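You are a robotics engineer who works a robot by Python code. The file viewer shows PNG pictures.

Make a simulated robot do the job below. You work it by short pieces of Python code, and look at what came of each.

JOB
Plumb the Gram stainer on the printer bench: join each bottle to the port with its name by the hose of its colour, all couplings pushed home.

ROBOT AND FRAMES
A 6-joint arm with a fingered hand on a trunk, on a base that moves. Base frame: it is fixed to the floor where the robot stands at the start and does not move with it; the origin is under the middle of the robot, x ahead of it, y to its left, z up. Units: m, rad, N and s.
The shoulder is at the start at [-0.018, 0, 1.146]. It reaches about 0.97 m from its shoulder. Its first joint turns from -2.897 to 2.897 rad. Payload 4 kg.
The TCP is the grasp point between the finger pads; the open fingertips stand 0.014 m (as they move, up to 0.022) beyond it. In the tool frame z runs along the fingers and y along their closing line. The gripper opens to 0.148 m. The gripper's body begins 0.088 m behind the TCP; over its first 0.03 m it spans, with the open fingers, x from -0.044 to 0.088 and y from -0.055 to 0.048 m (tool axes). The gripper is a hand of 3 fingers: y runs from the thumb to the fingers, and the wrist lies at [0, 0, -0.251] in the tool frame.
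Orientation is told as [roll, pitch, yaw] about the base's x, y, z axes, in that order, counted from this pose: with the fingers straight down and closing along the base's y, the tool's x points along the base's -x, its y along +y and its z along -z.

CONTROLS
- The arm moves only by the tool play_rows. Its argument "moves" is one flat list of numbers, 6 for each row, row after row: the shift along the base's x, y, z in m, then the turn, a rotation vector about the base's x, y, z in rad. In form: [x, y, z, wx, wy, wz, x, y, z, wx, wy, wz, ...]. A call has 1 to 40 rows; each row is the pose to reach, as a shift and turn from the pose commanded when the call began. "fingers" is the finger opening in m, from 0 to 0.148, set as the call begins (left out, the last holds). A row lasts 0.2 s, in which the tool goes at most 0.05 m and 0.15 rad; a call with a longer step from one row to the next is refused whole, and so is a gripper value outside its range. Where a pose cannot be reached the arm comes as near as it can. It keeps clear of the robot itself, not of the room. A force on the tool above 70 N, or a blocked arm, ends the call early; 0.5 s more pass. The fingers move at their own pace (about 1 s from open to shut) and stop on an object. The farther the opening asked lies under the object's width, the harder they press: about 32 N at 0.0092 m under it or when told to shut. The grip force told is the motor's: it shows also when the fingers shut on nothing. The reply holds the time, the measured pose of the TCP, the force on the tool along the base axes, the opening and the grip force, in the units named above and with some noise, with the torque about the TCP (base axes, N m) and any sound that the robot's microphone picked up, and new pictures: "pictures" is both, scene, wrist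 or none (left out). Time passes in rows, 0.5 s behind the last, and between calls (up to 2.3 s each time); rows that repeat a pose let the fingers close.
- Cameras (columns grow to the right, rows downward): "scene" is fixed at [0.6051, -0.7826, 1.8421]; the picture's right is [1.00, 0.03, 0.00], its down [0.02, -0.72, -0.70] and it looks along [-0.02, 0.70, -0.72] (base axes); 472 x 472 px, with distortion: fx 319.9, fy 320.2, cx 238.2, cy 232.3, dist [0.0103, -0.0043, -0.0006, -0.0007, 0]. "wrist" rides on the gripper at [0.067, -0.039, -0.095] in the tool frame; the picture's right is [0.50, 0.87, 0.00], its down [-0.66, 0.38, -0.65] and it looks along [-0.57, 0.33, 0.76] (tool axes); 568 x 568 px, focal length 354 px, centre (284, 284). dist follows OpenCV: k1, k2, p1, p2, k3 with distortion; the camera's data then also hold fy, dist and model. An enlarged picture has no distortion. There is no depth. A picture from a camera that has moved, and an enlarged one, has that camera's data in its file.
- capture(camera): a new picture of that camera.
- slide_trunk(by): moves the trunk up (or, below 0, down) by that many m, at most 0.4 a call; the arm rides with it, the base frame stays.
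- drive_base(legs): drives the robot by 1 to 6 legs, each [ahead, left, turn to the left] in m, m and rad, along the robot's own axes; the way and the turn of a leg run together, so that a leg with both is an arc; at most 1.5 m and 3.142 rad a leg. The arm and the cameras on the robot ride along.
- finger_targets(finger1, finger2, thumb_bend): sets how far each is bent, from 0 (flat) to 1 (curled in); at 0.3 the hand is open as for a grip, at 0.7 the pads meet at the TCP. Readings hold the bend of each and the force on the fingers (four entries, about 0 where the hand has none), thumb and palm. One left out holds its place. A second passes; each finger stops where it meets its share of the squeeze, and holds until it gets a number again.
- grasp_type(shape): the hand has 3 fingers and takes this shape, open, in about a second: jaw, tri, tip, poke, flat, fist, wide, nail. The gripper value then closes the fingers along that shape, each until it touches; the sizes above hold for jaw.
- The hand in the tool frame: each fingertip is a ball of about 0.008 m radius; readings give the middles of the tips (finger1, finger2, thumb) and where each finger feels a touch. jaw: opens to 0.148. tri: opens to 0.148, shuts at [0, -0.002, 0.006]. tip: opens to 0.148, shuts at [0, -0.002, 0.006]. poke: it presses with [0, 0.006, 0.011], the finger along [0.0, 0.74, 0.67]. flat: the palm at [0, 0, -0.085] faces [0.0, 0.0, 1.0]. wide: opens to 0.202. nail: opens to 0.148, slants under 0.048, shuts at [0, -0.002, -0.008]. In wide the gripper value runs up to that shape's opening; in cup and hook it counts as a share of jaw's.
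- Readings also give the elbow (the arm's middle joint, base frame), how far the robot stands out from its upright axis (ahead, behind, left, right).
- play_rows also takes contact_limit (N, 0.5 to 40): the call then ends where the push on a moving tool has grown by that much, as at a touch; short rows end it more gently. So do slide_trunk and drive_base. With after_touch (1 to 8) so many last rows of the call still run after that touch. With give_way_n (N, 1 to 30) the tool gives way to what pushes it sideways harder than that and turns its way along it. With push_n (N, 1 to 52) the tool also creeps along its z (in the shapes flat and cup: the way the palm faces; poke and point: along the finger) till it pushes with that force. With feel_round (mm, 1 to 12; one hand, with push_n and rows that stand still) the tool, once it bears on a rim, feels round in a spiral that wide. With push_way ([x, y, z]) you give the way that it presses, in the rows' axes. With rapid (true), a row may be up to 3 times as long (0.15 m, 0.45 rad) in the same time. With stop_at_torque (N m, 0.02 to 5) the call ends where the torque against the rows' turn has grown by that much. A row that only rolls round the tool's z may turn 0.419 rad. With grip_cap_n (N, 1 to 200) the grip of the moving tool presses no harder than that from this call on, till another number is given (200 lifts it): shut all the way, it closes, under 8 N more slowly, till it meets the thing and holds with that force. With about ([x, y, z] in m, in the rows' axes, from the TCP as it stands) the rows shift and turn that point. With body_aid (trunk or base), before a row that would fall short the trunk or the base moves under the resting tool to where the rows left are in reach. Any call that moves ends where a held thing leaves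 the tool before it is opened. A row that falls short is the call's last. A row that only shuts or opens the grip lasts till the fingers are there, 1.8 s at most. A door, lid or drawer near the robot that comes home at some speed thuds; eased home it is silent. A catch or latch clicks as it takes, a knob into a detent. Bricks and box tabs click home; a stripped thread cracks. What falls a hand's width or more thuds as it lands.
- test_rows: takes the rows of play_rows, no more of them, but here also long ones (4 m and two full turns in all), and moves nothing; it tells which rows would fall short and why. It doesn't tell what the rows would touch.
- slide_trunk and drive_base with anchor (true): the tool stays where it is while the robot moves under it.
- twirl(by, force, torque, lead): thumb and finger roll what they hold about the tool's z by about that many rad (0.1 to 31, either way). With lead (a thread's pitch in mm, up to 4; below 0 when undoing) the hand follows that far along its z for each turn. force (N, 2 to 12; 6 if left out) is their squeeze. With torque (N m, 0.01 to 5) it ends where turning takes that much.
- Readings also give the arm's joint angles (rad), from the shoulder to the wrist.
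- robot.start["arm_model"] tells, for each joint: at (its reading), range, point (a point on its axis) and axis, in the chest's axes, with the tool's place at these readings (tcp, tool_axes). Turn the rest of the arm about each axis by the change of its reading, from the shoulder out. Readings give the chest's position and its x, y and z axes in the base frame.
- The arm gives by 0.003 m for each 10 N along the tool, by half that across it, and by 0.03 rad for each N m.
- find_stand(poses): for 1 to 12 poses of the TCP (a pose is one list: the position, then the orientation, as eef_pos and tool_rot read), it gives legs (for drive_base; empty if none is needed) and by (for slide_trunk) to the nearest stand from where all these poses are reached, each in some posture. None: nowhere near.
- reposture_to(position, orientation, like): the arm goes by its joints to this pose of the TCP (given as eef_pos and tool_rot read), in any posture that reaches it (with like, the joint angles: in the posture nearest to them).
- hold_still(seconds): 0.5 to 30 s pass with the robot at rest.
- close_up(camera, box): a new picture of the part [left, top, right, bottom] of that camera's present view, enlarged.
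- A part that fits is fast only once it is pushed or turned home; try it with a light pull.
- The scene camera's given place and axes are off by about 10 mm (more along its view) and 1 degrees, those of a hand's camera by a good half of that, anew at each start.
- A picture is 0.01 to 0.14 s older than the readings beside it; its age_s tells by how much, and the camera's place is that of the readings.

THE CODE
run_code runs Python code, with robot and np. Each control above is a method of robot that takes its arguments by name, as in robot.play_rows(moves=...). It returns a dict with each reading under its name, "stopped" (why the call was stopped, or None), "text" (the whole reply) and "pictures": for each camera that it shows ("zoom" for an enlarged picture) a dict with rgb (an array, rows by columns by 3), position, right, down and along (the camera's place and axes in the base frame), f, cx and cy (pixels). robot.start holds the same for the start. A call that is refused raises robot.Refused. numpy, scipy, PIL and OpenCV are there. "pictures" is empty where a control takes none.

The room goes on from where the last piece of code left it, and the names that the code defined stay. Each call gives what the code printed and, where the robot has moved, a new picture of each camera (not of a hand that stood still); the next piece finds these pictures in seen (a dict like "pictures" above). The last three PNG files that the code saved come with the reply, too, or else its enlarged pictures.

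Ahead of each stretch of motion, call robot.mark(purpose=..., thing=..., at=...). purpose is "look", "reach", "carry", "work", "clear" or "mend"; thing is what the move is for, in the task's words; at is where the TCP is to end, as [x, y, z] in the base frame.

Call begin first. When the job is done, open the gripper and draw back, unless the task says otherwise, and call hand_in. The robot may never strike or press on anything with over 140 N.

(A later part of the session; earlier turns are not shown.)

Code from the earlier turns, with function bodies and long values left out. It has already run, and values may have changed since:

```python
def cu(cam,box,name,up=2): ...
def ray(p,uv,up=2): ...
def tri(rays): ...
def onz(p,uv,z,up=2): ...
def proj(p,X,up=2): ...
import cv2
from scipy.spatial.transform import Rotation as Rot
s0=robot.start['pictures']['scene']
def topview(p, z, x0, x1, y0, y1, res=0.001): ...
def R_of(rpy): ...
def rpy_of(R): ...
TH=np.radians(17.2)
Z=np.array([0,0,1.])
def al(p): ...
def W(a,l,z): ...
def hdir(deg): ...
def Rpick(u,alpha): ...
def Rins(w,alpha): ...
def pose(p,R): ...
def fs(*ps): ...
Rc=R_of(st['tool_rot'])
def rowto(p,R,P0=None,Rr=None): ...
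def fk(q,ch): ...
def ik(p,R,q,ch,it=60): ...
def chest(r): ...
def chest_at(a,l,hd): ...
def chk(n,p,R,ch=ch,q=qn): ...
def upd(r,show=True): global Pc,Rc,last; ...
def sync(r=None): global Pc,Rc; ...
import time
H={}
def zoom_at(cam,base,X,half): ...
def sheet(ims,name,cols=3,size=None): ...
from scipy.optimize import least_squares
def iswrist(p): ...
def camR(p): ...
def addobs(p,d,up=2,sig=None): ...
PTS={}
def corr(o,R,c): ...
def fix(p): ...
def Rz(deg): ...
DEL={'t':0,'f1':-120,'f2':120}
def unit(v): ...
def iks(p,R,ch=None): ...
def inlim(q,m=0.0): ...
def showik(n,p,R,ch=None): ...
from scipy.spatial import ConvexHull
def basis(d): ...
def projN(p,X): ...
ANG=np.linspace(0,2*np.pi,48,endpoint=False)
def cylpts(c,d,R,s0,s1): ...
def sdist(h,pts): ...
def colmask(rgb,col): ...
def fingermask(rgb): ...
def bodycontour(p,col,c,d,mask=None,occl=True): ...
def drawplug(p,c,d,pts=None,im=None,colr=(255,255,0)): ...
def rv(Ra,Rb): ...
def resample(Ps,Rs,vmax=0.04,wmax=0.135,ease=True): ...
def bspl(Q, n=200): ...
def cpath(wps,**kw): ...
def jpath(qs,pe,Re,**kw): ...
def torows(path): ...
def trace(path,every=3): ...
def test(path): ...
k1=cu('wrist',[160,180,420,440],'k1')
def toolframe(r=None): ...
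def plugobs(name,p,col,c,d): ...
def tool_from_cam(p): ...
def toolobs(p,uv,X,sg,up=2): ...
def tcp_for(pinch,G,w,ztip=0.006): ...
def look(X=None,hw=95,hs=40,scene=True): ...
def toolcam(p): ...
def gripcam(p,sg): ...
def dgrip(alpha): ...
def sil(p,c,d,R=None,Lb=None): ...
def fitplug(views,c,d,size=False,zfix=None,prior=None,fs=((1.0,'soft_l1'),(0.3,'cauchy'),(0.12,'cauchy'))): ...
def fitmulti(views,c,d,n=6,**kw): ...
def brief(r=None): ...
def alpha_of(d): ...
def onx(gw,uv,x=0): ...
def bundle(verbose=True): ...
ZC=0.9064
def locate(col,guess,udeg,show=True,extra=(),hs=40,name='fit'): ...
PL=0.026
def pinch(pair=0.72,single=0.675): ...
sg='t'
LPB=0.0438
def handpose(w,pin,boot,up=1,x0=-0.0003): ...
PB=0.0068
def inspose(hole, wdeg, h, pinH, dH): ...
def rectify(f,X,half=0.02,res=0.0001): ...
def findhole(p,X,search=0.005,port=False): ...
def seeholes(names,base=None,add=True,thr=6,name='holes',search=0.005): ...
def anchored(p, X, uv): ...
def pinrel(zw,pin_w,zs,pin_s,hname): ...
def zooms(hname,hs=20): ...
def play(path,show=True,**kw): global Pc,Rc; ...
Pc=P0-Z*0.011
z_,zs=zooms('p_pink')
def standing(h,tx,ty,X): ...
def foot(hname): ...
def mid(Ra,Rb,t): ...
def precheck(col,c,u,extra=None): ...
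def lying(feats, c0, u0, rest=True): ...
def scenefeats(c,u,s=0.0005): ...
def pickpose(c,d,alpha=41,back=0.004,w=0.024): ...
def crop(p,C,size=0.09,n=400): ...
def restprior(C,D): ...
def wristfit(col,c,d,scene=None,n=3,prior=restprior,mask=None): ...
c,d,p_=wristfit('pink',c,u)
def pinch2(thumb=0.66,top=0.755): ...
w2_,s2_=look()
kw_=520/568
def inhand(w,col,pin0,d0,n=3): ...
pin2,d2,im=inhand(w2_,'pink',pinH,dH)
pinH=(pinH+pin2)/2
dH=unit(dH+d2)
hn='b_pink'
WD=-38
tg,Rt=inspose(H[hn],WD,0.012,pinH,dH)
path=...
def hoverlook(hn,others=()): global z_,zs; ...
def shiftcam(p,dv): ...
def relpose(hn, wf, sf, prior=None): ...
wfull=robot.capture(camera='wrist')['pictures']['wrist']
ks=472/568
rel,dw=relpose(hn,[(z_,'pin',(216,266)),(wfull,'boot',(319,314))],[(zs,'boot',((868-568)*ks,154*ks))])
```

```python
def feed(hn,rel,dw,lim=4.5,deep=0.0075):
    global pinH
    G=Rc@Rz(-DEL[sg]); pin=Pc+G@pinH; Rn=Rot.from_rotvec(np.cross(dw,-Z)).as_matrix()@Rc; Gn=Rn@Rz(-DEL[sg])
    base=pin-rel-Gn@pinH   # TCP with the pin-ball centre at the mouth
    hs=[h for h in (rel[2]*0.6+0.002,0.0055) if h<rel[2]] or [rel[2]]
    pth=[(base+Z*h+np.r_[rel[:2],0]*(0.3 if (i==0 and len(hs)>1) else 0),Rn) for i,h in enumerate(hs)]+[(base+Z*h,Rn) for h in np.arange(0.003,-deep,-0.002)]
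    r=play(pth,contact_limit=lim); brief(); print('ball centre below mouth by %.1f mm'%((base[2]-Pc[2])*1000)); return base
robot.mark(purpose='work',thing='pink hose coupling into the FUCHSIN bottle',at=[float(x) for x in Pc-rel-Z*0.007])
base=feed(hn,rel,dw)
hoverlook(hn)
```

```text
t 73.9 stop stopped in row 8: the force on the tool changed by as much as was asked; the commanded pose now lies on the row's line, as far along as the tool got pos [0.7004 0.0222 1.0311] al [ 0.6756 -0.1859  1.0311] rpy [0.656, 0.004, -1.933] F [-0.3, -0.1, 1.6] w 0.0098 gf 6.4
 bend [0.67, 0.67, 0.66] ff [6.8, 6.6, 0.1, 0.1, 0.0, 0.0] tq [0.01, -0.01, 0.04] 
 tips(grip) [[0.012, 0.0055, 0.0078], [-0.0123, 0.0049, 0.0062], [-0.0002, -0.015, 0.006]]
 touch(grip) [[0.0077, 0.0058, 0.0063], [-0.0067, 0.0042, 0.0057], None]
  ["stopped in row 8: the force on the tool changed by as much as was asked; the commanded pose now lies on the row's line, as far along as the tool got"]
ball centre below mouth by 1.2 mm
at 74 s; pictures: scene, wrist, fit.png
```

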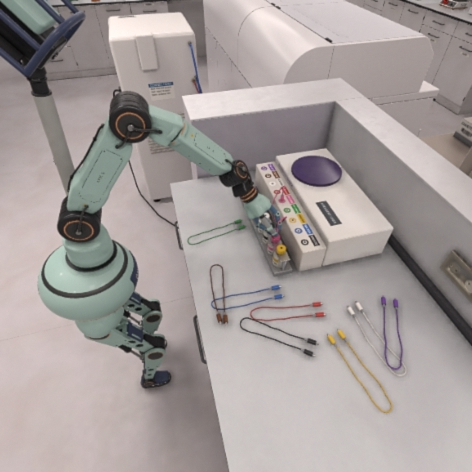

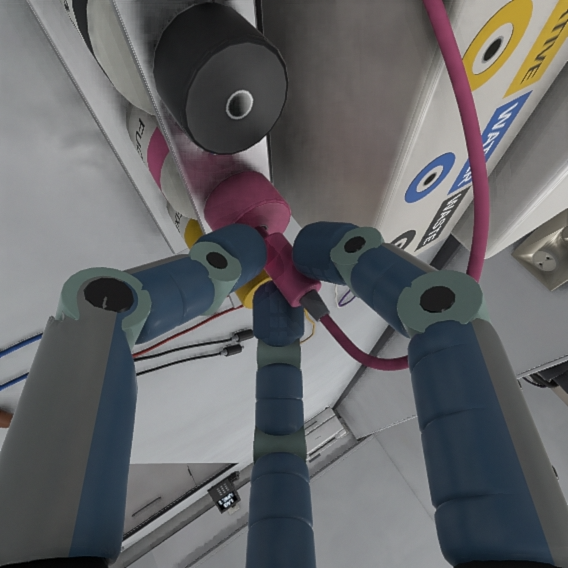

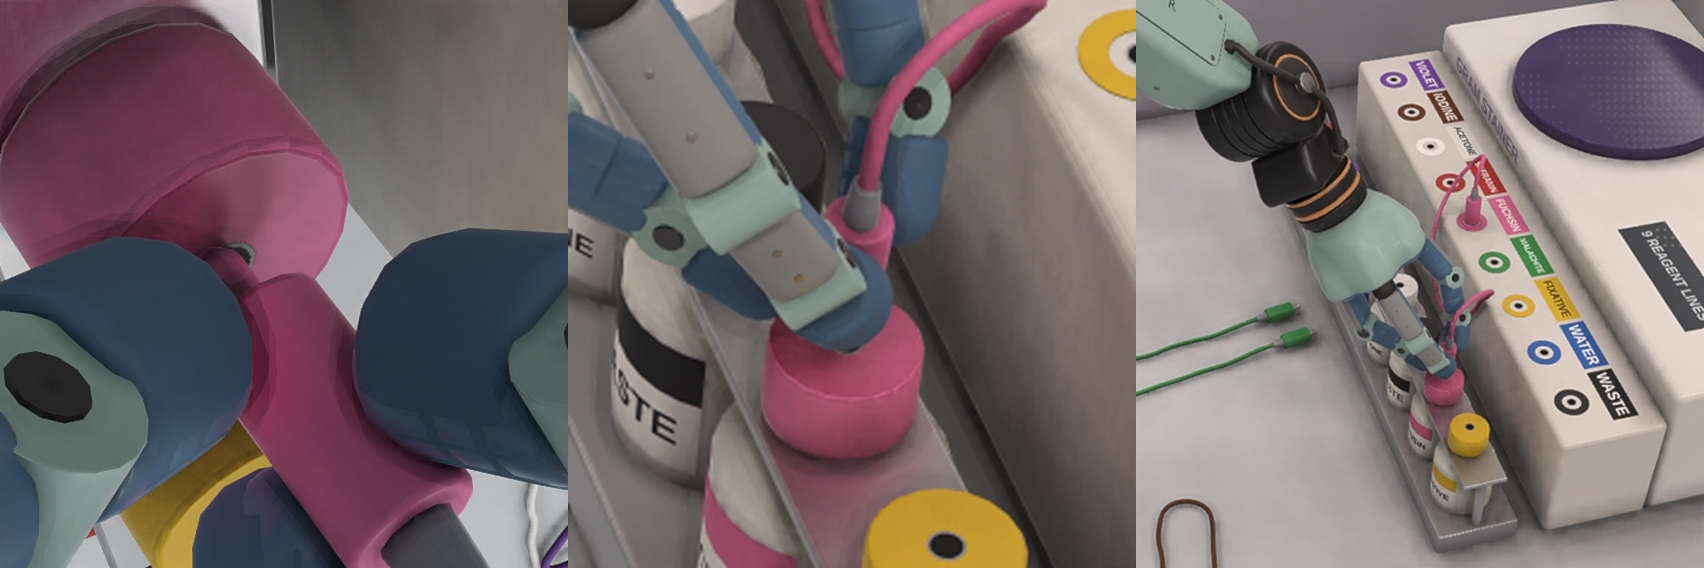

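```python
wz=robot.close_up(camera='wrist',box=[225,190,365,330])['pictures']['zoom']; zc=robot.close_up(camera='wrist',box=[235,200,295,260])['pictures']['zoom']
Pt,Rt_=tool_from_cam(wz); f=fix(zc); im=np.ascontiguousarray(zc['rgb'].copy())
ring=H[hn]+0.004*np.c_[np.cos(ANG),np.sin(ANG),0*ANG]; cap=H[hn]+0.0155*np.c_[np.cos(ANG),np.sin(ANG),0*ANG]
for q in (ring,cap): cv2.polylines(im,[np.round(projN(f,q)).astype(np.int32)],True,(255,255,0),1)
sheet([wz['rgb'],zc['rgb'],im],'fit',3,568)
```

```text
at 74 s; pictures: fit.png
```

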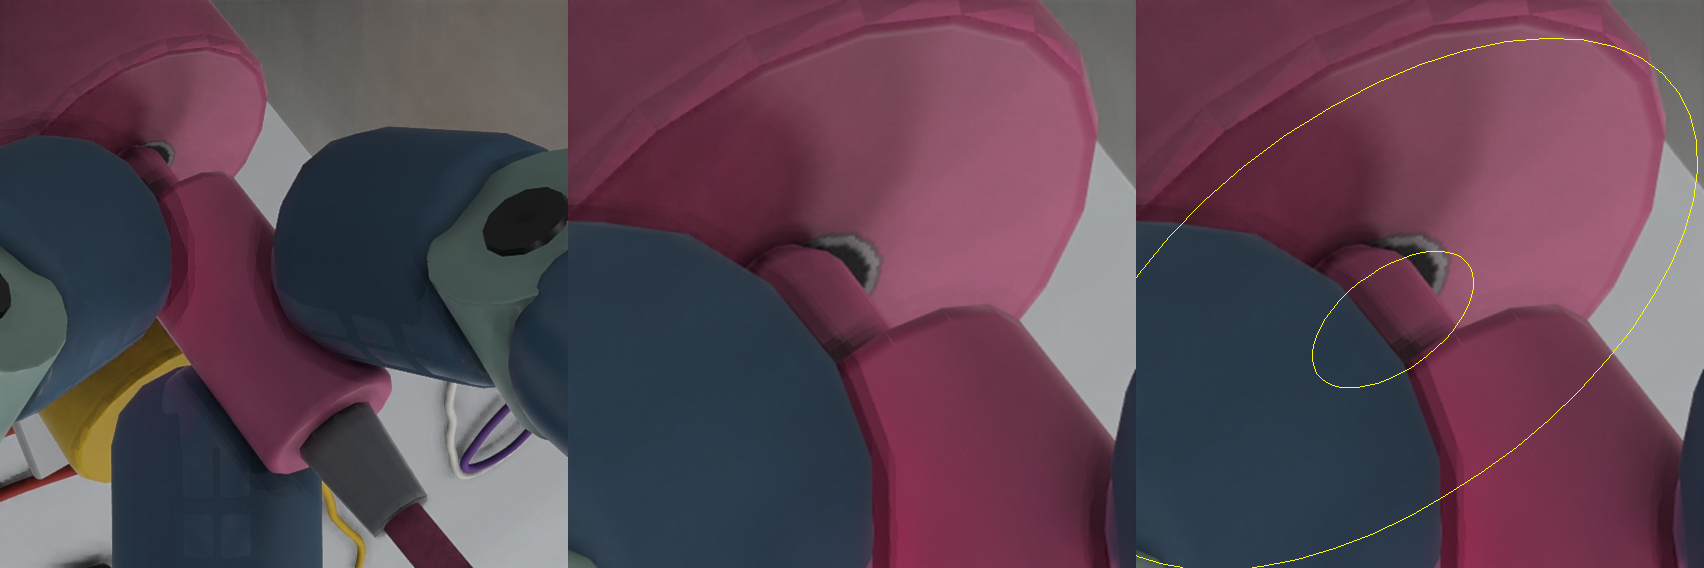

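```python
X=H[hn]
fa=anchored(zc,X,(232,302)); dv=fa['position']-fix(zc)['position']; print('dv',dv)
rp=ray(fa,(235,288),1); rb=ray(shiftcam(wz,dv),(407,515),1); sb=ray(fix(zs),((864-568)*ks,193*ks),1)
B,e=tri([rb,sb]); print('boot',(B-X)*1000,e,'rays',rb[1],sb[1],rp[1])
for h in (0,0.001,0.0023):
    t=(X[2]+h-rp[0][2])/rp[1][2]; p=rp[0]+rp[1]*t; print(h,(p-X)*1000,'len to boot',np.linalg.norm(p-B),'dir',unit(p-B))
print(zs['f'],zs['cx'],zs['cy'],proj(fix(zs),X,1)/ks)
zz=zoom_at('scene',fix(s0),X+Z*0.02,12); f=fix(zz); im=np.ascontiguousarray(cv2.resize(zz['rgb'],(944,944),interpolation=cv2.INTER_CUBIC))
for h in (0,0.01,0.02,0.03,0.04,0.05): cv2.circle(im,tuple(np.round(proj(f,X+Z*h,2)).astype(int).tolist()),2,(255,255,0),-1)
sheet([im],'fit',1)
```

```text
dv [ 0.0007 -0.0003  0.0011]
boot [ 0.707  -0.5254 43.8752] [0.0011040098111303265, 0.0011040098111301606] rays [ 0.5331 -0.8054 -0.2591] [ 0.0951  0.7046 -0.7032] [ 0.4611 -0.7067 -0.5366]
0 [-0.0281  0.8773  0.    ] len to boot 0.043903731439379784 dir [-0.0167  0.0319 -0.9993]
0.001 [-0.8875  2.1943  1.    ] len to boot 0.04299091502354286 dir [-0.0371  0.0633 -0.9973]
0.0023 [-2.0047  3.9066  2.3   ] len to boot 0.04189855964278755 dir [-0.0647  0.1058 -0.9923]
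4715.9 -322.0 225.7 [278.0617 341.3832]
at 74 s; pictures: fit.png
```

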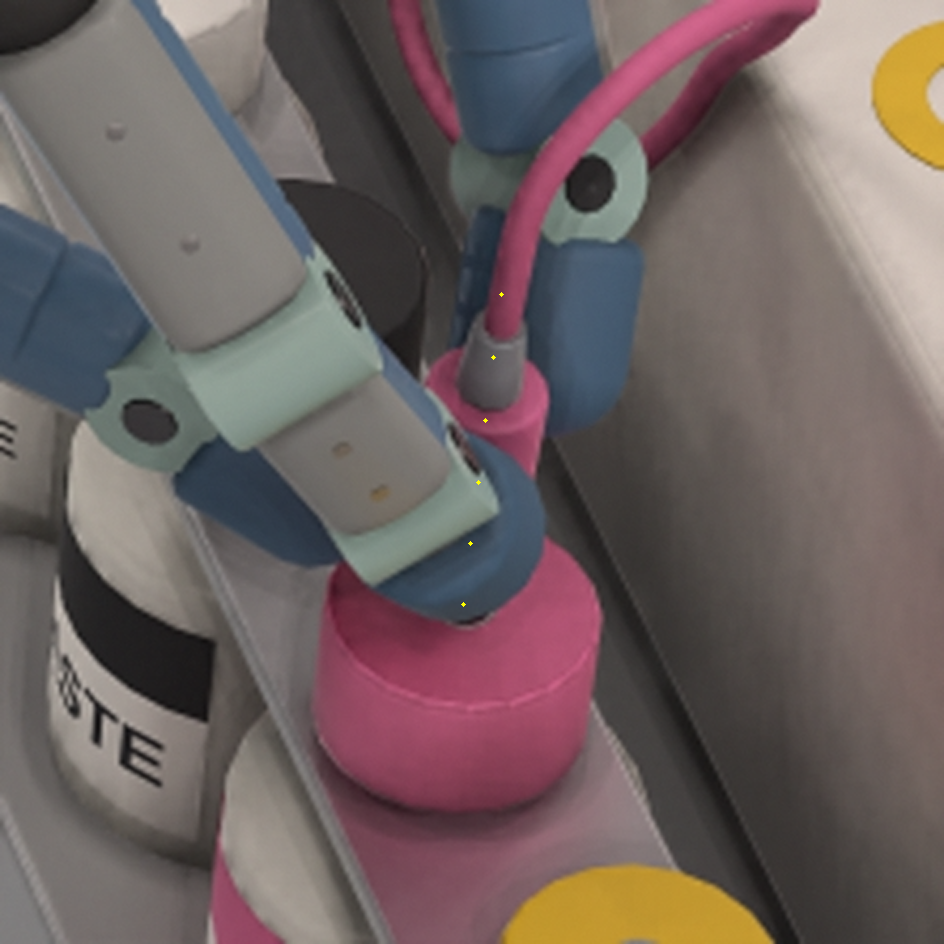

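```python
def unwrap(f,C,D,s0_=-0.028,s1_=0.026,hw=0.010,res=0.00005):
    v=unit(C-f['position']); side=unit(np.cross(D,v)); ss=np.arange(s0_,s1_,res); tt=np.arange(-hw,hw,res)
    Xg=C+ss[None,:,None]*D+tt[:,None,None]*side; uv=projN(f,Xg.reshape(-1,3)).reshape(len(tt),len(ss),2)-0.5
    im=np.ascontiguousarray(cv2.remap(f['rgb'],uv[...,0].astype(np.float32),uv[...,1].astype(np.float32),cv2.INTER_CUBIC))
    for m in range(-28,26):
        x=int((m*0.001-s0_)/res); cv2.line(im,(x,0),(x,14 if m%5 else 28),(255,255,0),1)
        if m%5==0: cv2.putText(im,str(m),(x-10,45),0,0.5,(255,255,0),1)
    for m in range(-9,10):
        y=int((m*0.001+hw)/res); cv2.line(im,(0,y),(10,y),(255,255,0),1); cv2.line(im,(im.shape[1]-10,y),(im.shape[1],y),(255,255,0),1)
    print('view angle to axis',np.degrees(np.arccos(v@D))); return im
f1_=fix(k1); cc=PTS['pk1']; o=fitmulti([(f1_,bodycontour(f1_,'pink',cc,hdir(202)))],cc,hdir(202),n=3,size=True,prior=lambda C,D:np.array([(C[2]-ZC)*2000,D[2]*20])); print(o)
sheet([unwrap(f1_,o[0],o[1]),unwrap(fix(p_),c,d)],'fit',1)
```

```text
(array([0.3557, 0.2112, 0.9064]), array([-0.9238, -0.3829,  0.    ]), np.float64(0.007060386213805141), np.float64(0.02633993403236065), 0.6761133603238867)
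view angle to axis 75.0921034458794
view angle to axis 112.2282042284798
at 74 s; pictures: fit.png
```

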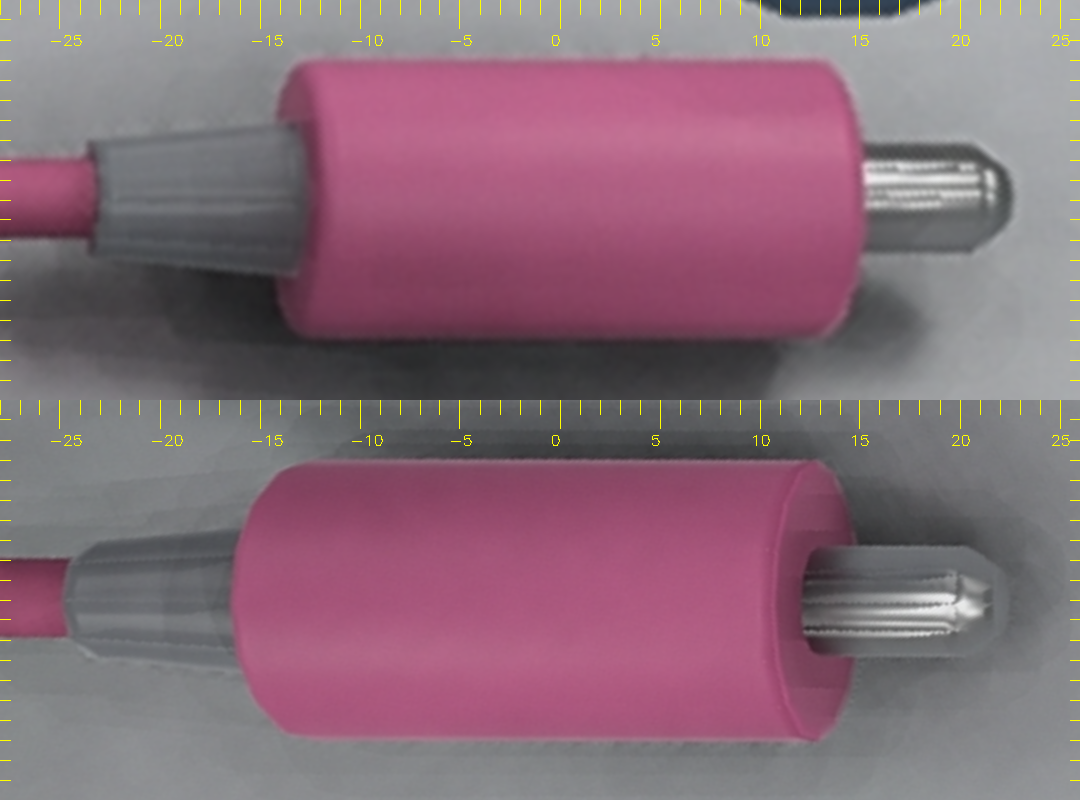

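```python
PL=0.0262; PR=0.00705; PB=0.0067; LPB=0.0432; PIN=0.0091
t=(X[2]+0.0024-rp[0][2])/rp[1][2]; off=rp[0]+rp[1]*t-X; print(off)
P0=Pc.copy(); cor=np.r_[-off[:2],0]
robot.mark(purpose='mend',thing='pink hose coupling into the FUCHSIN bottle',at=[float(x) for x in P0+cor-Z*0.005])
r=play([(P0+Z*0.002+cor*0.3,Rc),(P0+Z*0.002+cor,Rc)],show=False)
r=play([(P0+cor-Z*dz,Rc) for dz in np.arange(0,0.0115,0.002)],contact_limit=4.5); brief(); print('went',(P0-Pc)*1000)
def mouth(hn):
    zc=robot.close_up(camera='wrist',box=[220,185,320,285])['pictures']['zoom']; za=zoom_at('scene',fix(s0),H[hn]+Z*0.018,14); return zc,za
zc,za=mouth(hn); sheet([zc['rgb'],za['rgb']],'fit',2,500)
```

```text
[-0.0021  0.004   0.0024]
t 76.1 stop stopped in row 5: the force on the tool changed by as much as was asked; the commanded pose now lies on the row's line, as far along as the tool got pos [0.7032 0.0199 1.0282] al [ 0.6776 -0.1889  1.0282] rpy [0.656, 0.004, -1.933] F [0.2, 0.7, 1.7] w 0.0098 gf 6.3
 bend [0.67, 0.67, 0.66] ff [6.8, 6.3, 0.0, 0.1, 0.0, 0.0] tq [0.04, -0.04, -0.01] 
 tips(grip) [[0.0133, 0.0061, 0.0077], [-0.0123, 0.0049, 0.0062], [-0.0002, -0.015, 0.006]]
 touch(grip) [[0.0075, 0.005, 0.0064], [-0.0076, 0.0059, 0.0062], None]
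  ["stopped in row 5: the force on the tool changed by as much as was asked; the commanded pose now lies on the row's line, as far along as the tool got"]
went [-2.8  2.3  2.9]
at 76 s; pictures: scene, wrist, fit.png
```

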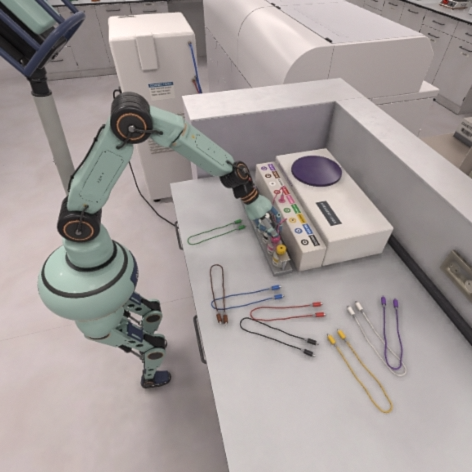

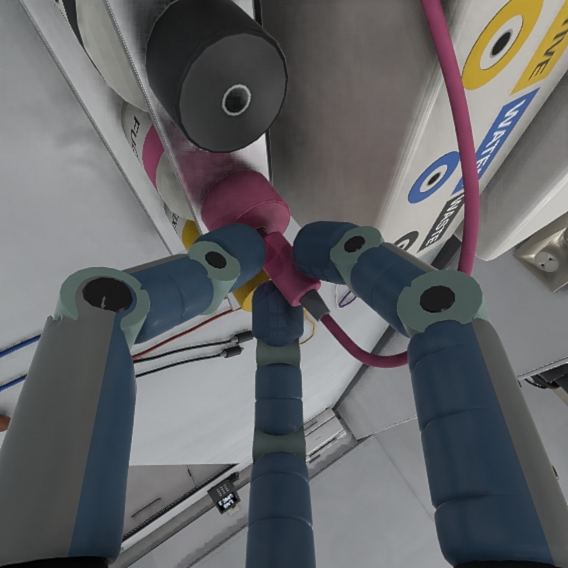

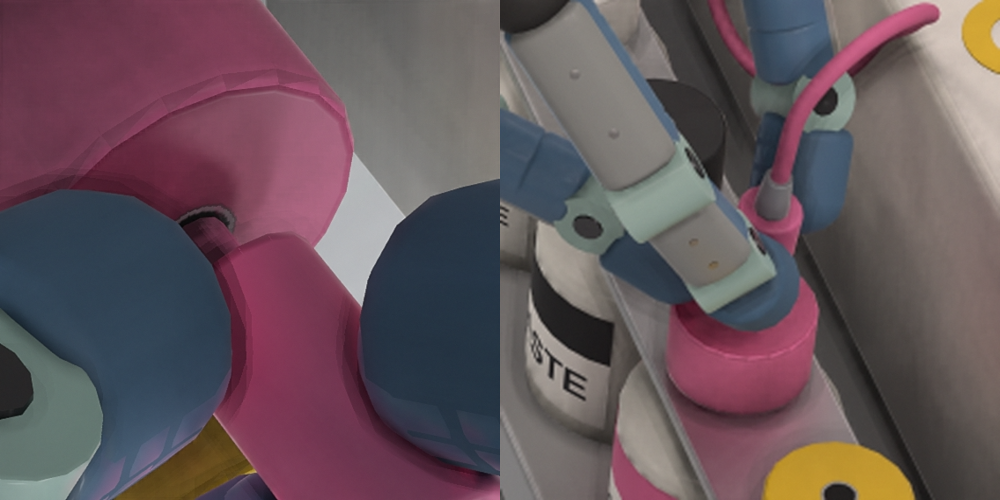

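```python
from scipy.ndimage import map_coordinates
def ring3(c,d,R,s,n=40):
    a,b=basis(d); t=np.linspace(0,2*np.pi,n,endpoint=False); return c+d*s+R*(np.outer(np.cos(t),a)+np.outer(np.sin(t),b))
h_=PL/2
PARTS={'body':[(PR-0.0007,-h_),(PR-0.0002,-h_+0.0002),(PR,-h_+0.0007),(PR,h_-0.0007),(PR-0.0002,h_-0.0002),(PR-0.0007,h_)],
       'pin':[(0.00275,h_),(0.00275,0.0205),(0.0013,0.0222)],'boot':[(0.0039,-h_),(0.0028,-0.0234)]}
def hulls(f,C,D): return {k:ConvexHull(projN(f,np.vstack([ring3(C,D,R,s) for R,s in v]))) for k,v in PARTS.items()}
def outline(f,C,D,step,parts=('body','pin','boot')):
    Hs=hulls(f,C,D); rear=(C-f['position'])@D>0; out=[]
    for k in parts:
        h=Hs[k]; V=h.points[h.vertices]; E=np.roll(V,-1,0)-V; Ln=np.linalg.norm(E,axis=1); cs=np.r_[0,np.cumsum(Ln)]
        t=np.arange(step/2,cs[-1],step); i=np.searchsorted(cs,t)-1; P=V[i]+E[i]*((t-cs[i])/Ln[i])[:,None]; N=np.c_[E[i,1],-E[i,0]]/Ln[i][:,None]
        keep=np.ones(len(P),bool)
        if k=='body': keep=sdist(Hs['boot' if rear else 'pin'],P)>2
        elif (k=='pin')==rear: keep=sdist(Hs['body'],P)>2
        out+=[(k,p,n) for p,n,kk in zip(P,N,keep) if kk]
    return out
def prep(f,col):
    F=cv2.GaussianBlur(f['rgb'].astype(np.float32),(0,0),1.0); fm=fingermask(f['rgb'])
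    if col=='blue': fm&=~colmask(f['rgb'],'blue')
    fm=cv2.morphologyEx(fm.astype(np.uint8),cv2.MORPH_OPEN,np.ones((5,5),np.uint8))>0
    return F,fm
def edgefit(views,col,C,D,prior=None,ranges=(0.002,0.0012,0.0007,0.0004,0.0004),parts=('body','pin','boot'),wts=None):
    PP=[prep(f,col) for f in views]; wts=wts or [1]*len(views)
    for rg in ranges:
        M=[]
        for f,(F,fm),wt in zip(views,PP,wts):
            pix=f['f']/((C-f['position'])@f['along']); O=outline(f,C,D,max(2,pix*0.0007),parts); n=F.shape[0]
            if not O: continue
            K=np.array([o[0] for o in O]);P=np.array([o[1] for o in O]);N=np.array([o[2] for o in O])
            m=max(2.0,rg*pix); tt=np.arange(-m-1,m+1.01,0.5); Q=P[:,None]+tt[None,:,None]*N[:,None]-0.5
            prof=np.stack([map_coordinates(F[...,c_],[Q[...,1],Q[...,0]],order=1,mode='nearest') for c_ in range(3)],-1)
            g=np.linalg.norm(prof[:,4:]-prof[:,:-4],axis=2); t2=tt[2:-2]
            j=(np.sqrt(g)*np.exp(-0.5*(t2/m)**2*0.8)).argmax(1); jj=np.clip(j,1,g.shape[1]-2); ar=np.arange(len(j))
            a_,b_,c_=g[ar,jj-1],g[ar,jj],g[ar,jj+1]; pk=(b_>=a_)&(b_>=c_)&(b_>5)
            tE=t2[jj]+0.5*np.clip(0.5*(a_-c_)/np.minimum(a_-2*b_+c_,-1e-6),-1,1); E=P+N*tE[:,None]
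            ok=pk&(E>3).all(1)&(E<n-4).all(1)
            I=np.clip(np.round(E-N*max(3,0.0004*pix)-0.5).astype(int),0,n-1); ok&=~fm[I[:,1],I[:,0]]
            I=np.clip(np.round(P-N*max(3,0.0004*pix)-0.5).astype(int),0,n-1); ok&=~fm[I[:,1],I[:,0]]
            M.append((f,K[ok],E[ok],pix,wt))
        a,b=basis(D); C0,D0=C,D
        def un(x): return C0+x[:3],unit(D0+a*x[3]/0.02+b*x[4]/0.02)
        def res(x,only=False):
            C_,D_=un(x);o=[]
            for f,K,E,pix,wt in M:
                Hs=hulls(f,C_,D_); o+=[sdist(Hs[k],E[K==k])/pix*1000*(1 if only else wt) for k in parts if (K==k).any()]
            if only: return np.concatenate(o)
            if prior is not None: o.append(np.repeat(prior(C_,D_),10))
            return np.concatenate(o+[x*20])
        x=least_squares(res,np.zeros(5),x_scale=0.001,loss='cauchy',f_scale=max(0.08,rg*200),max_nfev=12).x
        C,D=un(x); e=res(x,True)
    return C,D,int((np.abs(e)<0.1).sum()),len(e)
def drawplug(p,c,d,pts=None,im=None,colr=(255,255,0)):
    im=np.ascontiguousarray(p['rgb'].copy()) if im is None else im
    for k,q,n in outline(p,c,d,4): cv2.circle(im,(int(round((q[0]-0.5)*16)),int(round((q[1]-0.5)*16))),12,colr,-1,cv2.LINE_AA,4)
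    return im
def pnp(names,base=None,target=None,show=True):
    # small correction of the wrist camera's place from the holes it sees
    base=base or robot.capture(camera='wrist')['pictures']['wrist']; fb=fix(base); obs=[]
    for n in names:
        dist=(H[n]-fb['position'])@fb['along']
        if dist<0.03 or dist>0.3: continue
        uv=projN(fb,H[n]); mg=0.006/dist*354
        if not(mg<uv[0]<568-mg and mg<uv[1]<568-mg): continue
        p=zoom_at('wrist',fb,H[n],int(min(140,max(48,0.016/dist*354)))); Y,uv,sc,im=findhole(p,H[n],0.004,n[0]=='p')
        if sc>(15 if n[0]=='p' else 8.5): obs.append((n,fix(p),uv,dist,sc,Y))
    def res(x):
        o=[x[:3]/0.0008,x[3:]/0.001]; Rr=Rot.from_rotvec(x[3:]).as_matrix()
        for n,f,uv,dist,sc,Y in obs:
            r0,r1=ray(f,uv,1); o.append(np.cross(H[n]-r0-x[:3],Rr@r1)/(0.00015 if n==target else 0.0003))
        return np.concatenate(o)
    s=least_squares(res,np.zeros(6),x_scale=0.001,loss='soft_l1'); x=s.x
    if show: print('pnp',[(o[0],round(o[4]),np.round((o[5]-H[o[0]])[:2]*1000,1).tolist()) for o in obs],'shift',np.round(x[:3]*1000,1),'res %.1f'%np.abs(s.fun).max())
    return x
def fixp(p,x):
    f=fix(p); Rr=Rot.from_rotvec(x[3:]).as_matrix(); f['position']=f['position']+x[:3]
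    for k in ('right','down','along'): f[k]=Rr@f[k]
    return f
FREE=[n for n in H if n!='p_pink']
def standfit(hn,col,gap0=0.005,d0=-Z,x=None):
    X=H[hn]; x=pnp([n for n in FREE if n!=hn]) if x is None else x
    wz=robot.close_up(camera='wrist',box=[190,170,390,370])['pictures']['zoom']; sz=zoom_at('scene',fix(s0),X+Z*0.02,24)
    fw,fs_=fixp(wz,x),fix(sz); best=None
    for tx,ty in ((0,0),(0.08,0),(-0.08,0),(0,0.08),(0,-0.08)):
        D=unit(d0+np.array([tx,ty,0])); o=edgefit([fw,fs_],col,X-D*(gap0+PL/2),D,prior=lambda C,D:np.cross(X-C,D)*300,parts=('body','boot'),wts=[1,0.6])
        if best is None or o[2]>best[2]: best=o
    C,D=best[:2]; gap=(X-C)@D-PL/2
    print('gap %.1f mm'%(gap*1000),'lean deg (x,y)',np.round(np.degrees(-D[:2]),1),'axis off',np.round((C+D*((X-C)@D)-X)*1000,1),'inliers',best[2:])
    sheet([drawplug(crop(fw,C,0.07,480),C,D),drawplug(crop(fs_,C,0.07,480),C,D)],'fit',2); return gap,D
t=time.time(); gap,D=standfit(hn,'pink'); print(time.time()-t)
```

```text
pnp [('b_black', 13, [-1.9, -0.1])] shift [1.5 0.3 0.3] res 1.9
gap 4.9 mm lean deg (x,y) [ 4.3 -3.1] axis off [ 0.4 -0.  -0. ] inliers (75, 97)
20.31588888168335
at 76 s; pictures: fit.png
```

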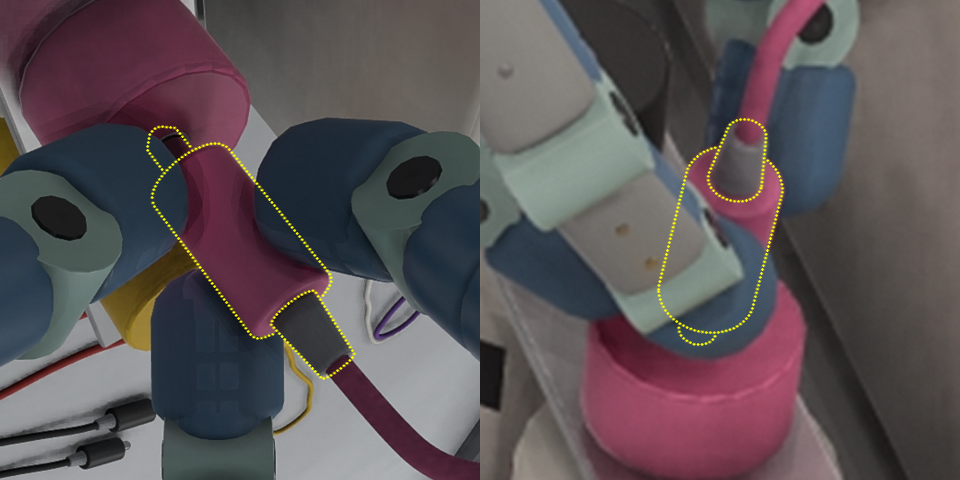

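```python
r=upd(robot.finger_targets(finger1=0.645,finger2=0.645),False)
def standfit(hn,col,gap0=0.005,d0=-Z,x=None,starts=((0,0),(0.1,0),(-0.05,0.09),(-0.05,-0.09))):
    global XP,PACT
    X=H[hn]; x=pnp([n for n in FREE if n!=hn]) if x is None else x; XP=x
    wz=robot.close_up(camera='wrist',box=[190,170,390,370])['pictures']['zoom']; sz=zoom_at('scene',fix(s0),X+Z*0.02,24)
    PACT=tool_from_cam(wz)[0]+x[:3]
    fw,fs_=fixp(wz,x),fix(sz); best=None
    for tx,ty in starts:
        D=unit(d0+np.array([tx,ty,0])); o=edgefit([fw,fs_],col,X-D*(gap0+PL/2),D,prior=lambda C,D:np.cross(X-C,D)*300,parts=('body','boot'),wts=[1,0.8],ranges=(0.002,0.001,0.0005,0.0004))
        if best is None or o[2]>best[2]: best=o
    C,D=best[:2]; gap=(X-C)@D-PL/2
    print('gap %.1f mm'%(gap*1000),'lean deg (x,y)',np.round(np.degrees(-D[:2]),1),'axis off',np.round((C+D*((X-C)@D)-X)*1000,1),'inliers',best[2:],'actual-cmd',np.round((PACT-Pc)*1000,1))
    sheet([drawplug(crop(fw,C,0.07,420),C,D),drawplug(crop(fs_,C,0.07,420),C,D)],'fit',2); return gap,D
gap,D=standfit(hn,'pink')
```

```text
pnp [('b_black', 16, [-1.9, 0.0])] shift [1.5 0.2 0.4] res 1.8
gap 5.0 mm lean deg (x,y) [ 5.  -2.9] axis off [ 0.1 -0.3 -0. ] inliers (85, 119) actual-cmd [ 0.3 -1.9 -2.2]
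at 77 s; pictures: scene, wrist, fit.png
```

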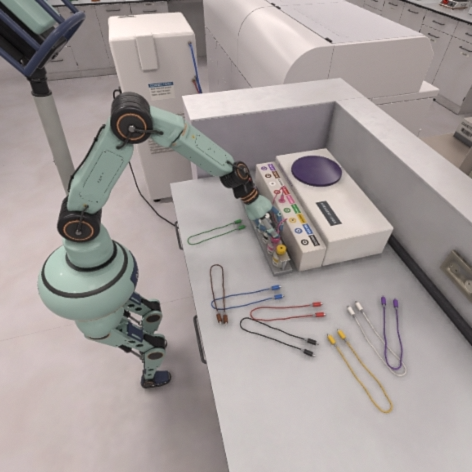

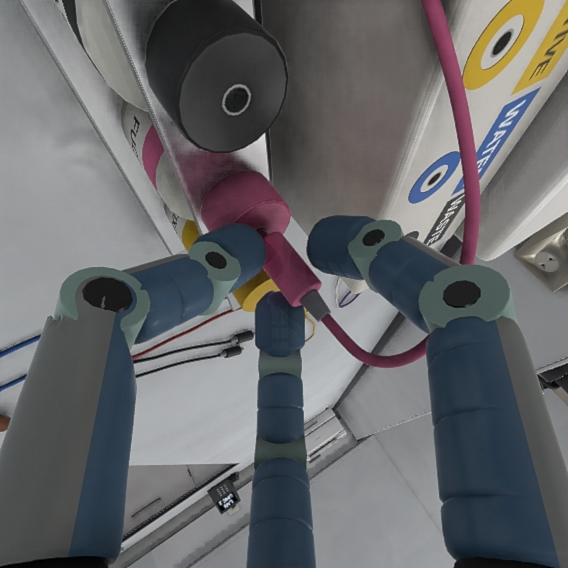

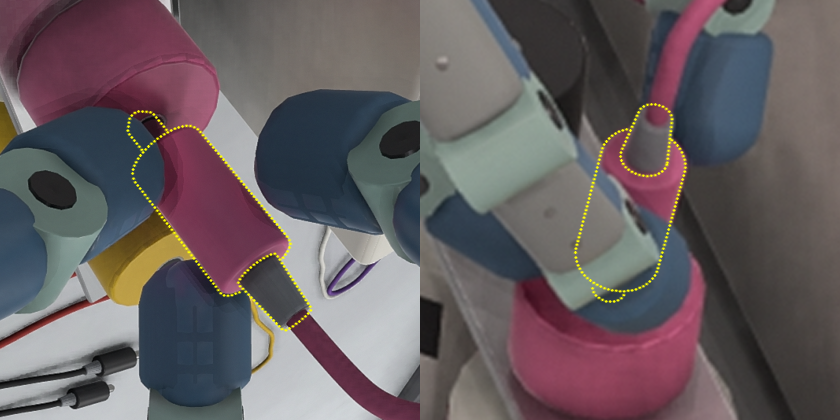

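```python
def seat(hn,gap,D,Fmax=16,go=True):
    global Pc
    X=H[hn]; G=Rc@Rz(-DEL[sg]); wd=unit([-G[0,2],-G[1,2],0]); top=X-D*(gap+PL)
    Pc=PACT+Z*0.0008
    tgt=top+wd*0.009+Z*0.0068
    r=play([(Pc*0.55+tgt*0.45,Rc),(tgt,Rc)],show=False,fingers=0.024)
    r=upd(robot.finger_targets(finger1=0.755,finger2=0.755),False); print('on the shoulder: F',r['force'],'ff',r['finger forces'][:2],[np.round(t,4).tolist() for t in r['fingertips'][:2]])
    if not go: return
    P0=Pc.copy(); back=np.r_[(X-top)[:2],0]; pth=[]
    for dz in (0.0025,0.005,0.007,0.009,0.011,0.0125):
        F=max(0,(dz-0.0018)/0.00061); pth.append((P0-Z*dz+back*np.clip((F-2)/8,0,1)+wd*0.000085*F,Rc))
    r=play(pth+[pth[-1]]); brief(); return 'snap' in r['text']
robot.mark(purpose='work',thing='pink hose coupling, pressed home in the FUCHSIN bottle',at=[float(x) for x in H[hn]+Z*0.033])
D=unit([-np.radians(5),np.radians(4),-1])
ok=seat(hn,gap,D); print(ok)
zc,za=mouth(hn); sheet([zc['rgb'],za['rgb']],'fit',2,450)
```

```text
on the shoulder: F [-0.1, -0.1, 3.0] ff [6.4, 6.3] [[0.0076, 0.0019, 0.0026], [-0.0084, 0.0021, 0.0045]]
t 80.5 stop None pos [0.6953 0.0228 1.0364] al [ 0.6709 -0.1838  1.0364] rpy [0.664, 0.006, -1.932] F [-1.0, -2.4, 15.3] w 0.0102 gf 12.6
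OFF [-0.002   0.0004  0.0085]
 bend [0.7, 0.7, 0.64] ff [11.2, 13.8, 0.0, 0.0, 0.1, 0.0] tq [-0.09, -0.21, -0.01] 
 tips(grip) [[0.0079, 0.0035, 0.0045], [-0.0084, 0.0049, 0.0043], [0.0002, -0.0197, 0.0051]]
 touch(grip) [[0.0051, 0.0052, 0.0122], [-0.005, 0.0054, 0.0121], None]
  ['heard: snap']
True
at 81 s; pictures: scene, wrist, fit.png
```

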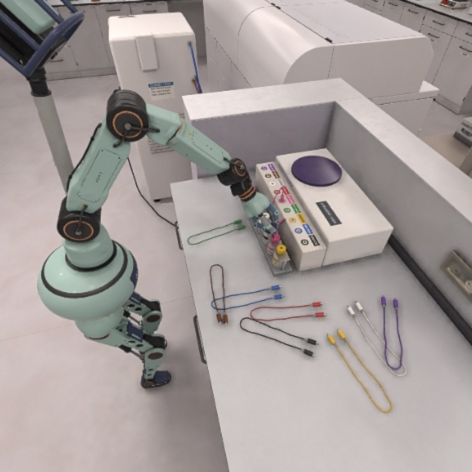

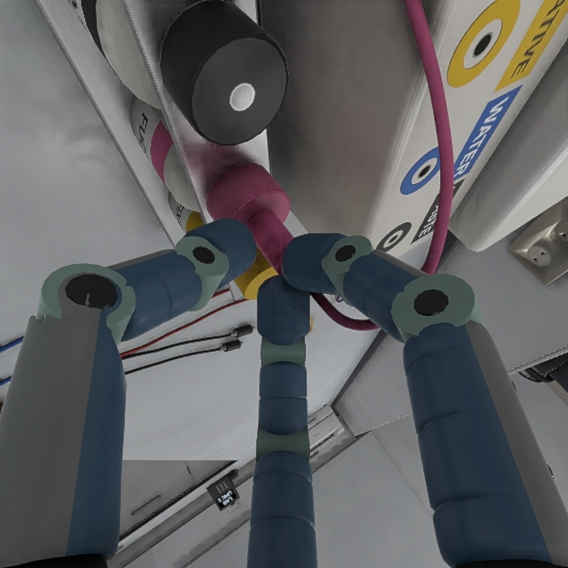

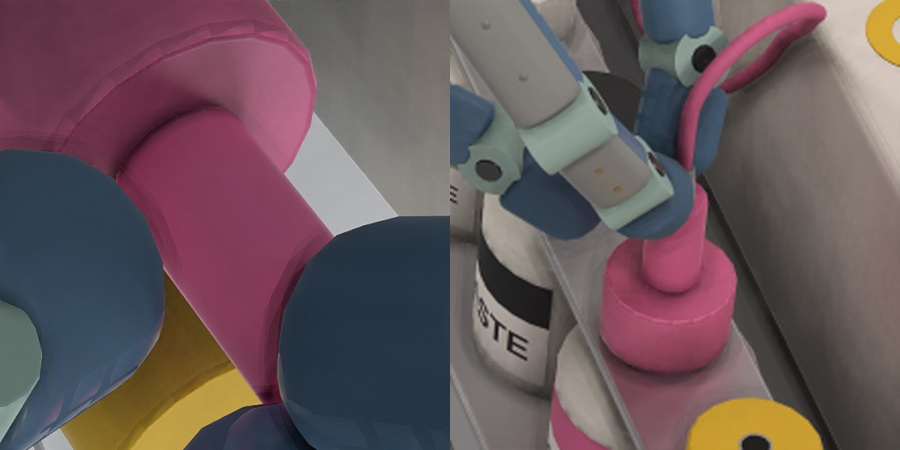

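```python
def pull(hn,up=0.0135):
    G=Rc@Rz(-DEL[sg]); wd=unit([-G[0,2],-G[1,2],0]); P0=Pc.copy(); lat=-wd*0.0015
    r=play([(P0+Z*up*0.5+lat*0.6,Rc),(P0+Z*up*0.85+lat,Rc),(P0+Z*up+lat,Rc),(P0+Z*up+lat,Rc)],show=False)
    print('pull: F',r['force'],r.get('mean force'),'ff',r['finger forces'][:2],'z',r['eef_pos'][2],r.get('heard'))
robot.mark(purpose='work',thing='pink hose coupling, light pull to check it',at=[float(x) for x in Pc+Z*0.0135])
pull(hn); brief()
def overview(box=(180,150,340,310),n=800):
    ov=robot.close_up(camera='scene',box=list(box))['pictures']['zoom']; return cv2.resize(ov['rgb'],(n,n),interpolation=cv2.INTER_CUBIC)
zc,za=mouth(hn); sheet([za['rgb'],overview(n=700)],'fit',2)
```

```text
pull: F [0.4, -1.4, -0.4] None ff [4.2, 4.9] z 1.0405 None
 bend [0.71, 0.71, 0.64] ff [4.2, 4.9, 0.1, 0.0, 0.0, 0.0] tq [0.0, 0.02, -0.01] 
 tips(grip) [[0.0069, 0.0002, 0.0036], [-0.0074, 0.0011, 0.0037], [0.0002, -0.0197, 0.0051]]
 touch(grip) [[0.0024, 0.0037, 0.0113], [-0.0035, 0.0042, 0.0107], None]
at 82 s; pictures: scene, wrist, fit.png
```

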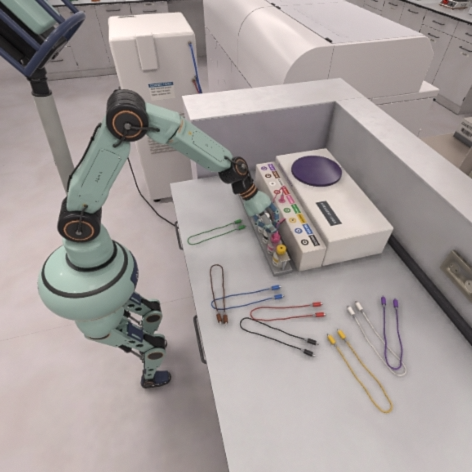

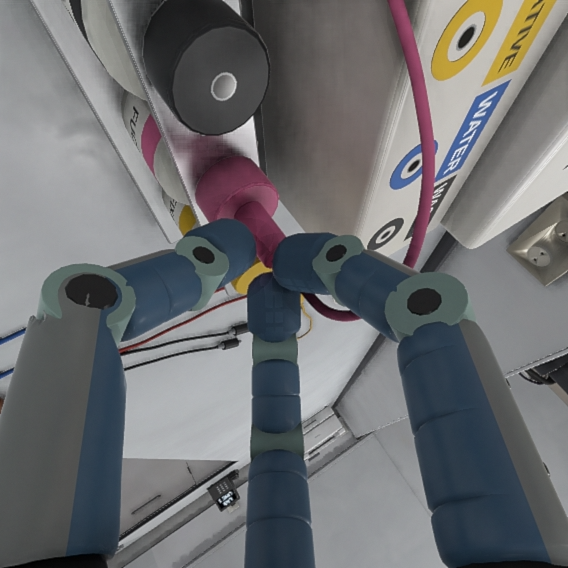

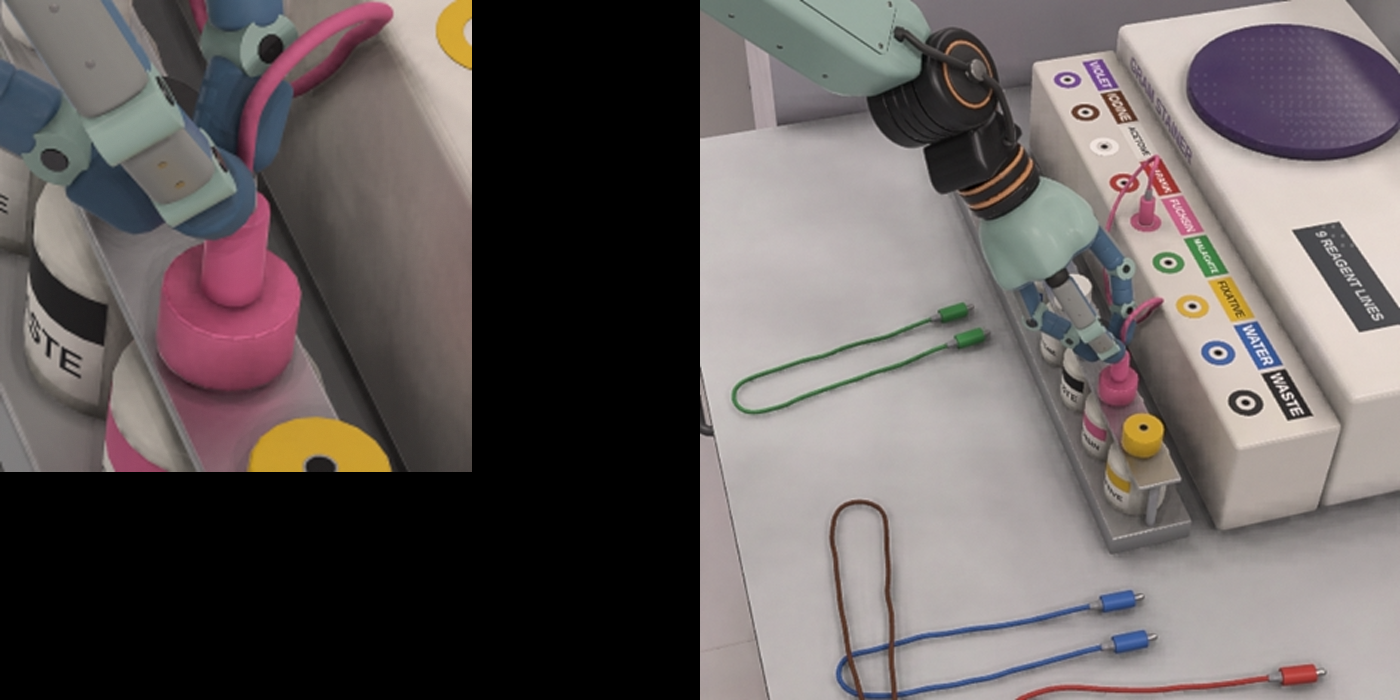

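```python
FREE.remove('b_pink')
cg,ug=locate('green',(0.581,0.153),25,show=False)
cg1,ug1=locate('green',(0.565,0.187),25,show=False)
sheet([np.zeros((8,8,3),np.uint8)],'fit',1)
for skew in (0,4,7,-10,-14):
    tg,Rt=pickpose(cg,hdir(25.6+skew)); showik('skew %d'%skew,tg,Rt)
for l in (-0.03,-0.02,-0.17,-0.2):
    tg,Rt=pickpose(cg,hdir(25.6)); showik('base l %.2f'%l,tg,Rt,chest_at(0.076,l,TH))
for n,p_,dg in (('blue',(0.705,-0.137),12),('red',(0.838,-0.2),6),('black',(0.805,-0.33),-15),('brown',(0.54,-0.26),-85)):
    for l in (-0.08,-0.2):
        tg,Rt=pickpose(np.r_[p_,ZC],hdir(dg)); showik('%s %.2f'%(n,l),tg,Rt,chest_at(0.076,l,TH))
```

```text
green c [0.5835 0.1559 0.9064] al [ 0.6035 -0.0236  0.9064] dir 18.7 inl 0.09
green c [0.5671 0.1897 0.9064] al [0.5978 0.0135 0.9064] dir 17.9 inl 0.09
skew 0 [([-0.08, 0.54, 2.33, 3.07, 0.7, 0.0], False), ([-0.08, 0.54, 2.33, -0.07, -0.7, -3.14], False)]
skew 4 [([-0.04, 0.54, 2.33, 2.94, 0.7, 0.04], False), ([-0.04, 0.54, 2.33, -0.21, -0.7, -3.1], False)]
skew 7 [([-0.01, 0.54, 2.32, 2.84, 0.69, 0.06], True), ([-0.01, 0.54, 2.32, -0.31, -0.69, -3.08], False)]
skew -10 [([-0.18, 0.55, 2.33, -2.89, 0.7, -0.08], False), ([-0.18, 0.55, 2.33, 0.25, -0.7, 3.06], False)]
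skew -14 [([-0.21, 0.55, 2.32, -2.76, 0.7, -0.11], True), ([-0.21, 0.55, 2.32, 0.38, -0.7, 3.03], False)]
base l -0.03 [([0.06, 0.55, 2.32, 2.89, 0.7, 0.06], False), ([0.06, 0.55, 2.32, -0.25, -0.7, -3.08], False)]
base l -0.02 [([0.09, 0.55, 2.32, 2.86, 0.7, 0.07], True), ([0.09, 0.55, 2.32, -0.29, -0.7, -3.07], False)]
base l -0.17 [([-0.32, 0.57, 2.26, -2.89, 0.66, -0.11], False), ([-0.32, 0.57, 2.26, 0.25, -0.66, 3.03], False)]
base l -0.20 [([-0.4, 0.58, 2.23, -2.78, 0.65, -0.16], True), ([-0.4, 0.58, 2.23, 0.36, -0.65, 2.98], True)]
blue -0.08 [([0.56, 0.67, 2.0, 2.37, 0.57, 0.41], True), ([0.56, 0.67, 2.0, -0.77, -0.57, -2.73], True)]
blue -0.20 [([0.3, 0.6, 2.17, 2.82, 0.61, 0.15], True), ([0.3, 0.6, 2.17, -0.32, -0.61, -2.99], True)]
red -0.08 [([0.57, 0.89, 1.45, 1.93, 0.34, 0.98], True), ([0.57, 0.89, 1.45, -1.21, -0.34, -2.16], True)]
red -0.20 [([0.38, 0.78, 1.7, 2.6, 0.33, 0.42], True), ([0.38, 0.78, 1.7, -0.54, -0.33, -2.72], True)]
black -0.08 [([0.68, 0.89, 1.48, 2.46, 0.22, 0.64], True), ([0.68, 0.89, 1.48, -0.68, -0.22, -2.5], True)]
black -0.20 [([0.5, 0.75, 1.77, -3.1, 0.33, 0.04], False), ([0.5, 0.75, 1.77, 0.04, -0.33, -3.1], False)]
brown -0.08 [([0.31, 0.65, 2.02, -1.33, 0.85, -0.49], True), ([0.31, 0.65, 2.02, 1.81, -0.85, 2.65], True)]
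brown -0.20 [([0.04, 0.62, 2.09, -1.15, 0.95, -0.39], True), ([0.04, 0.62, 2.09, 1.99, -0.95, 2.75], True)]
at 82 s; pictures: fit.png
```

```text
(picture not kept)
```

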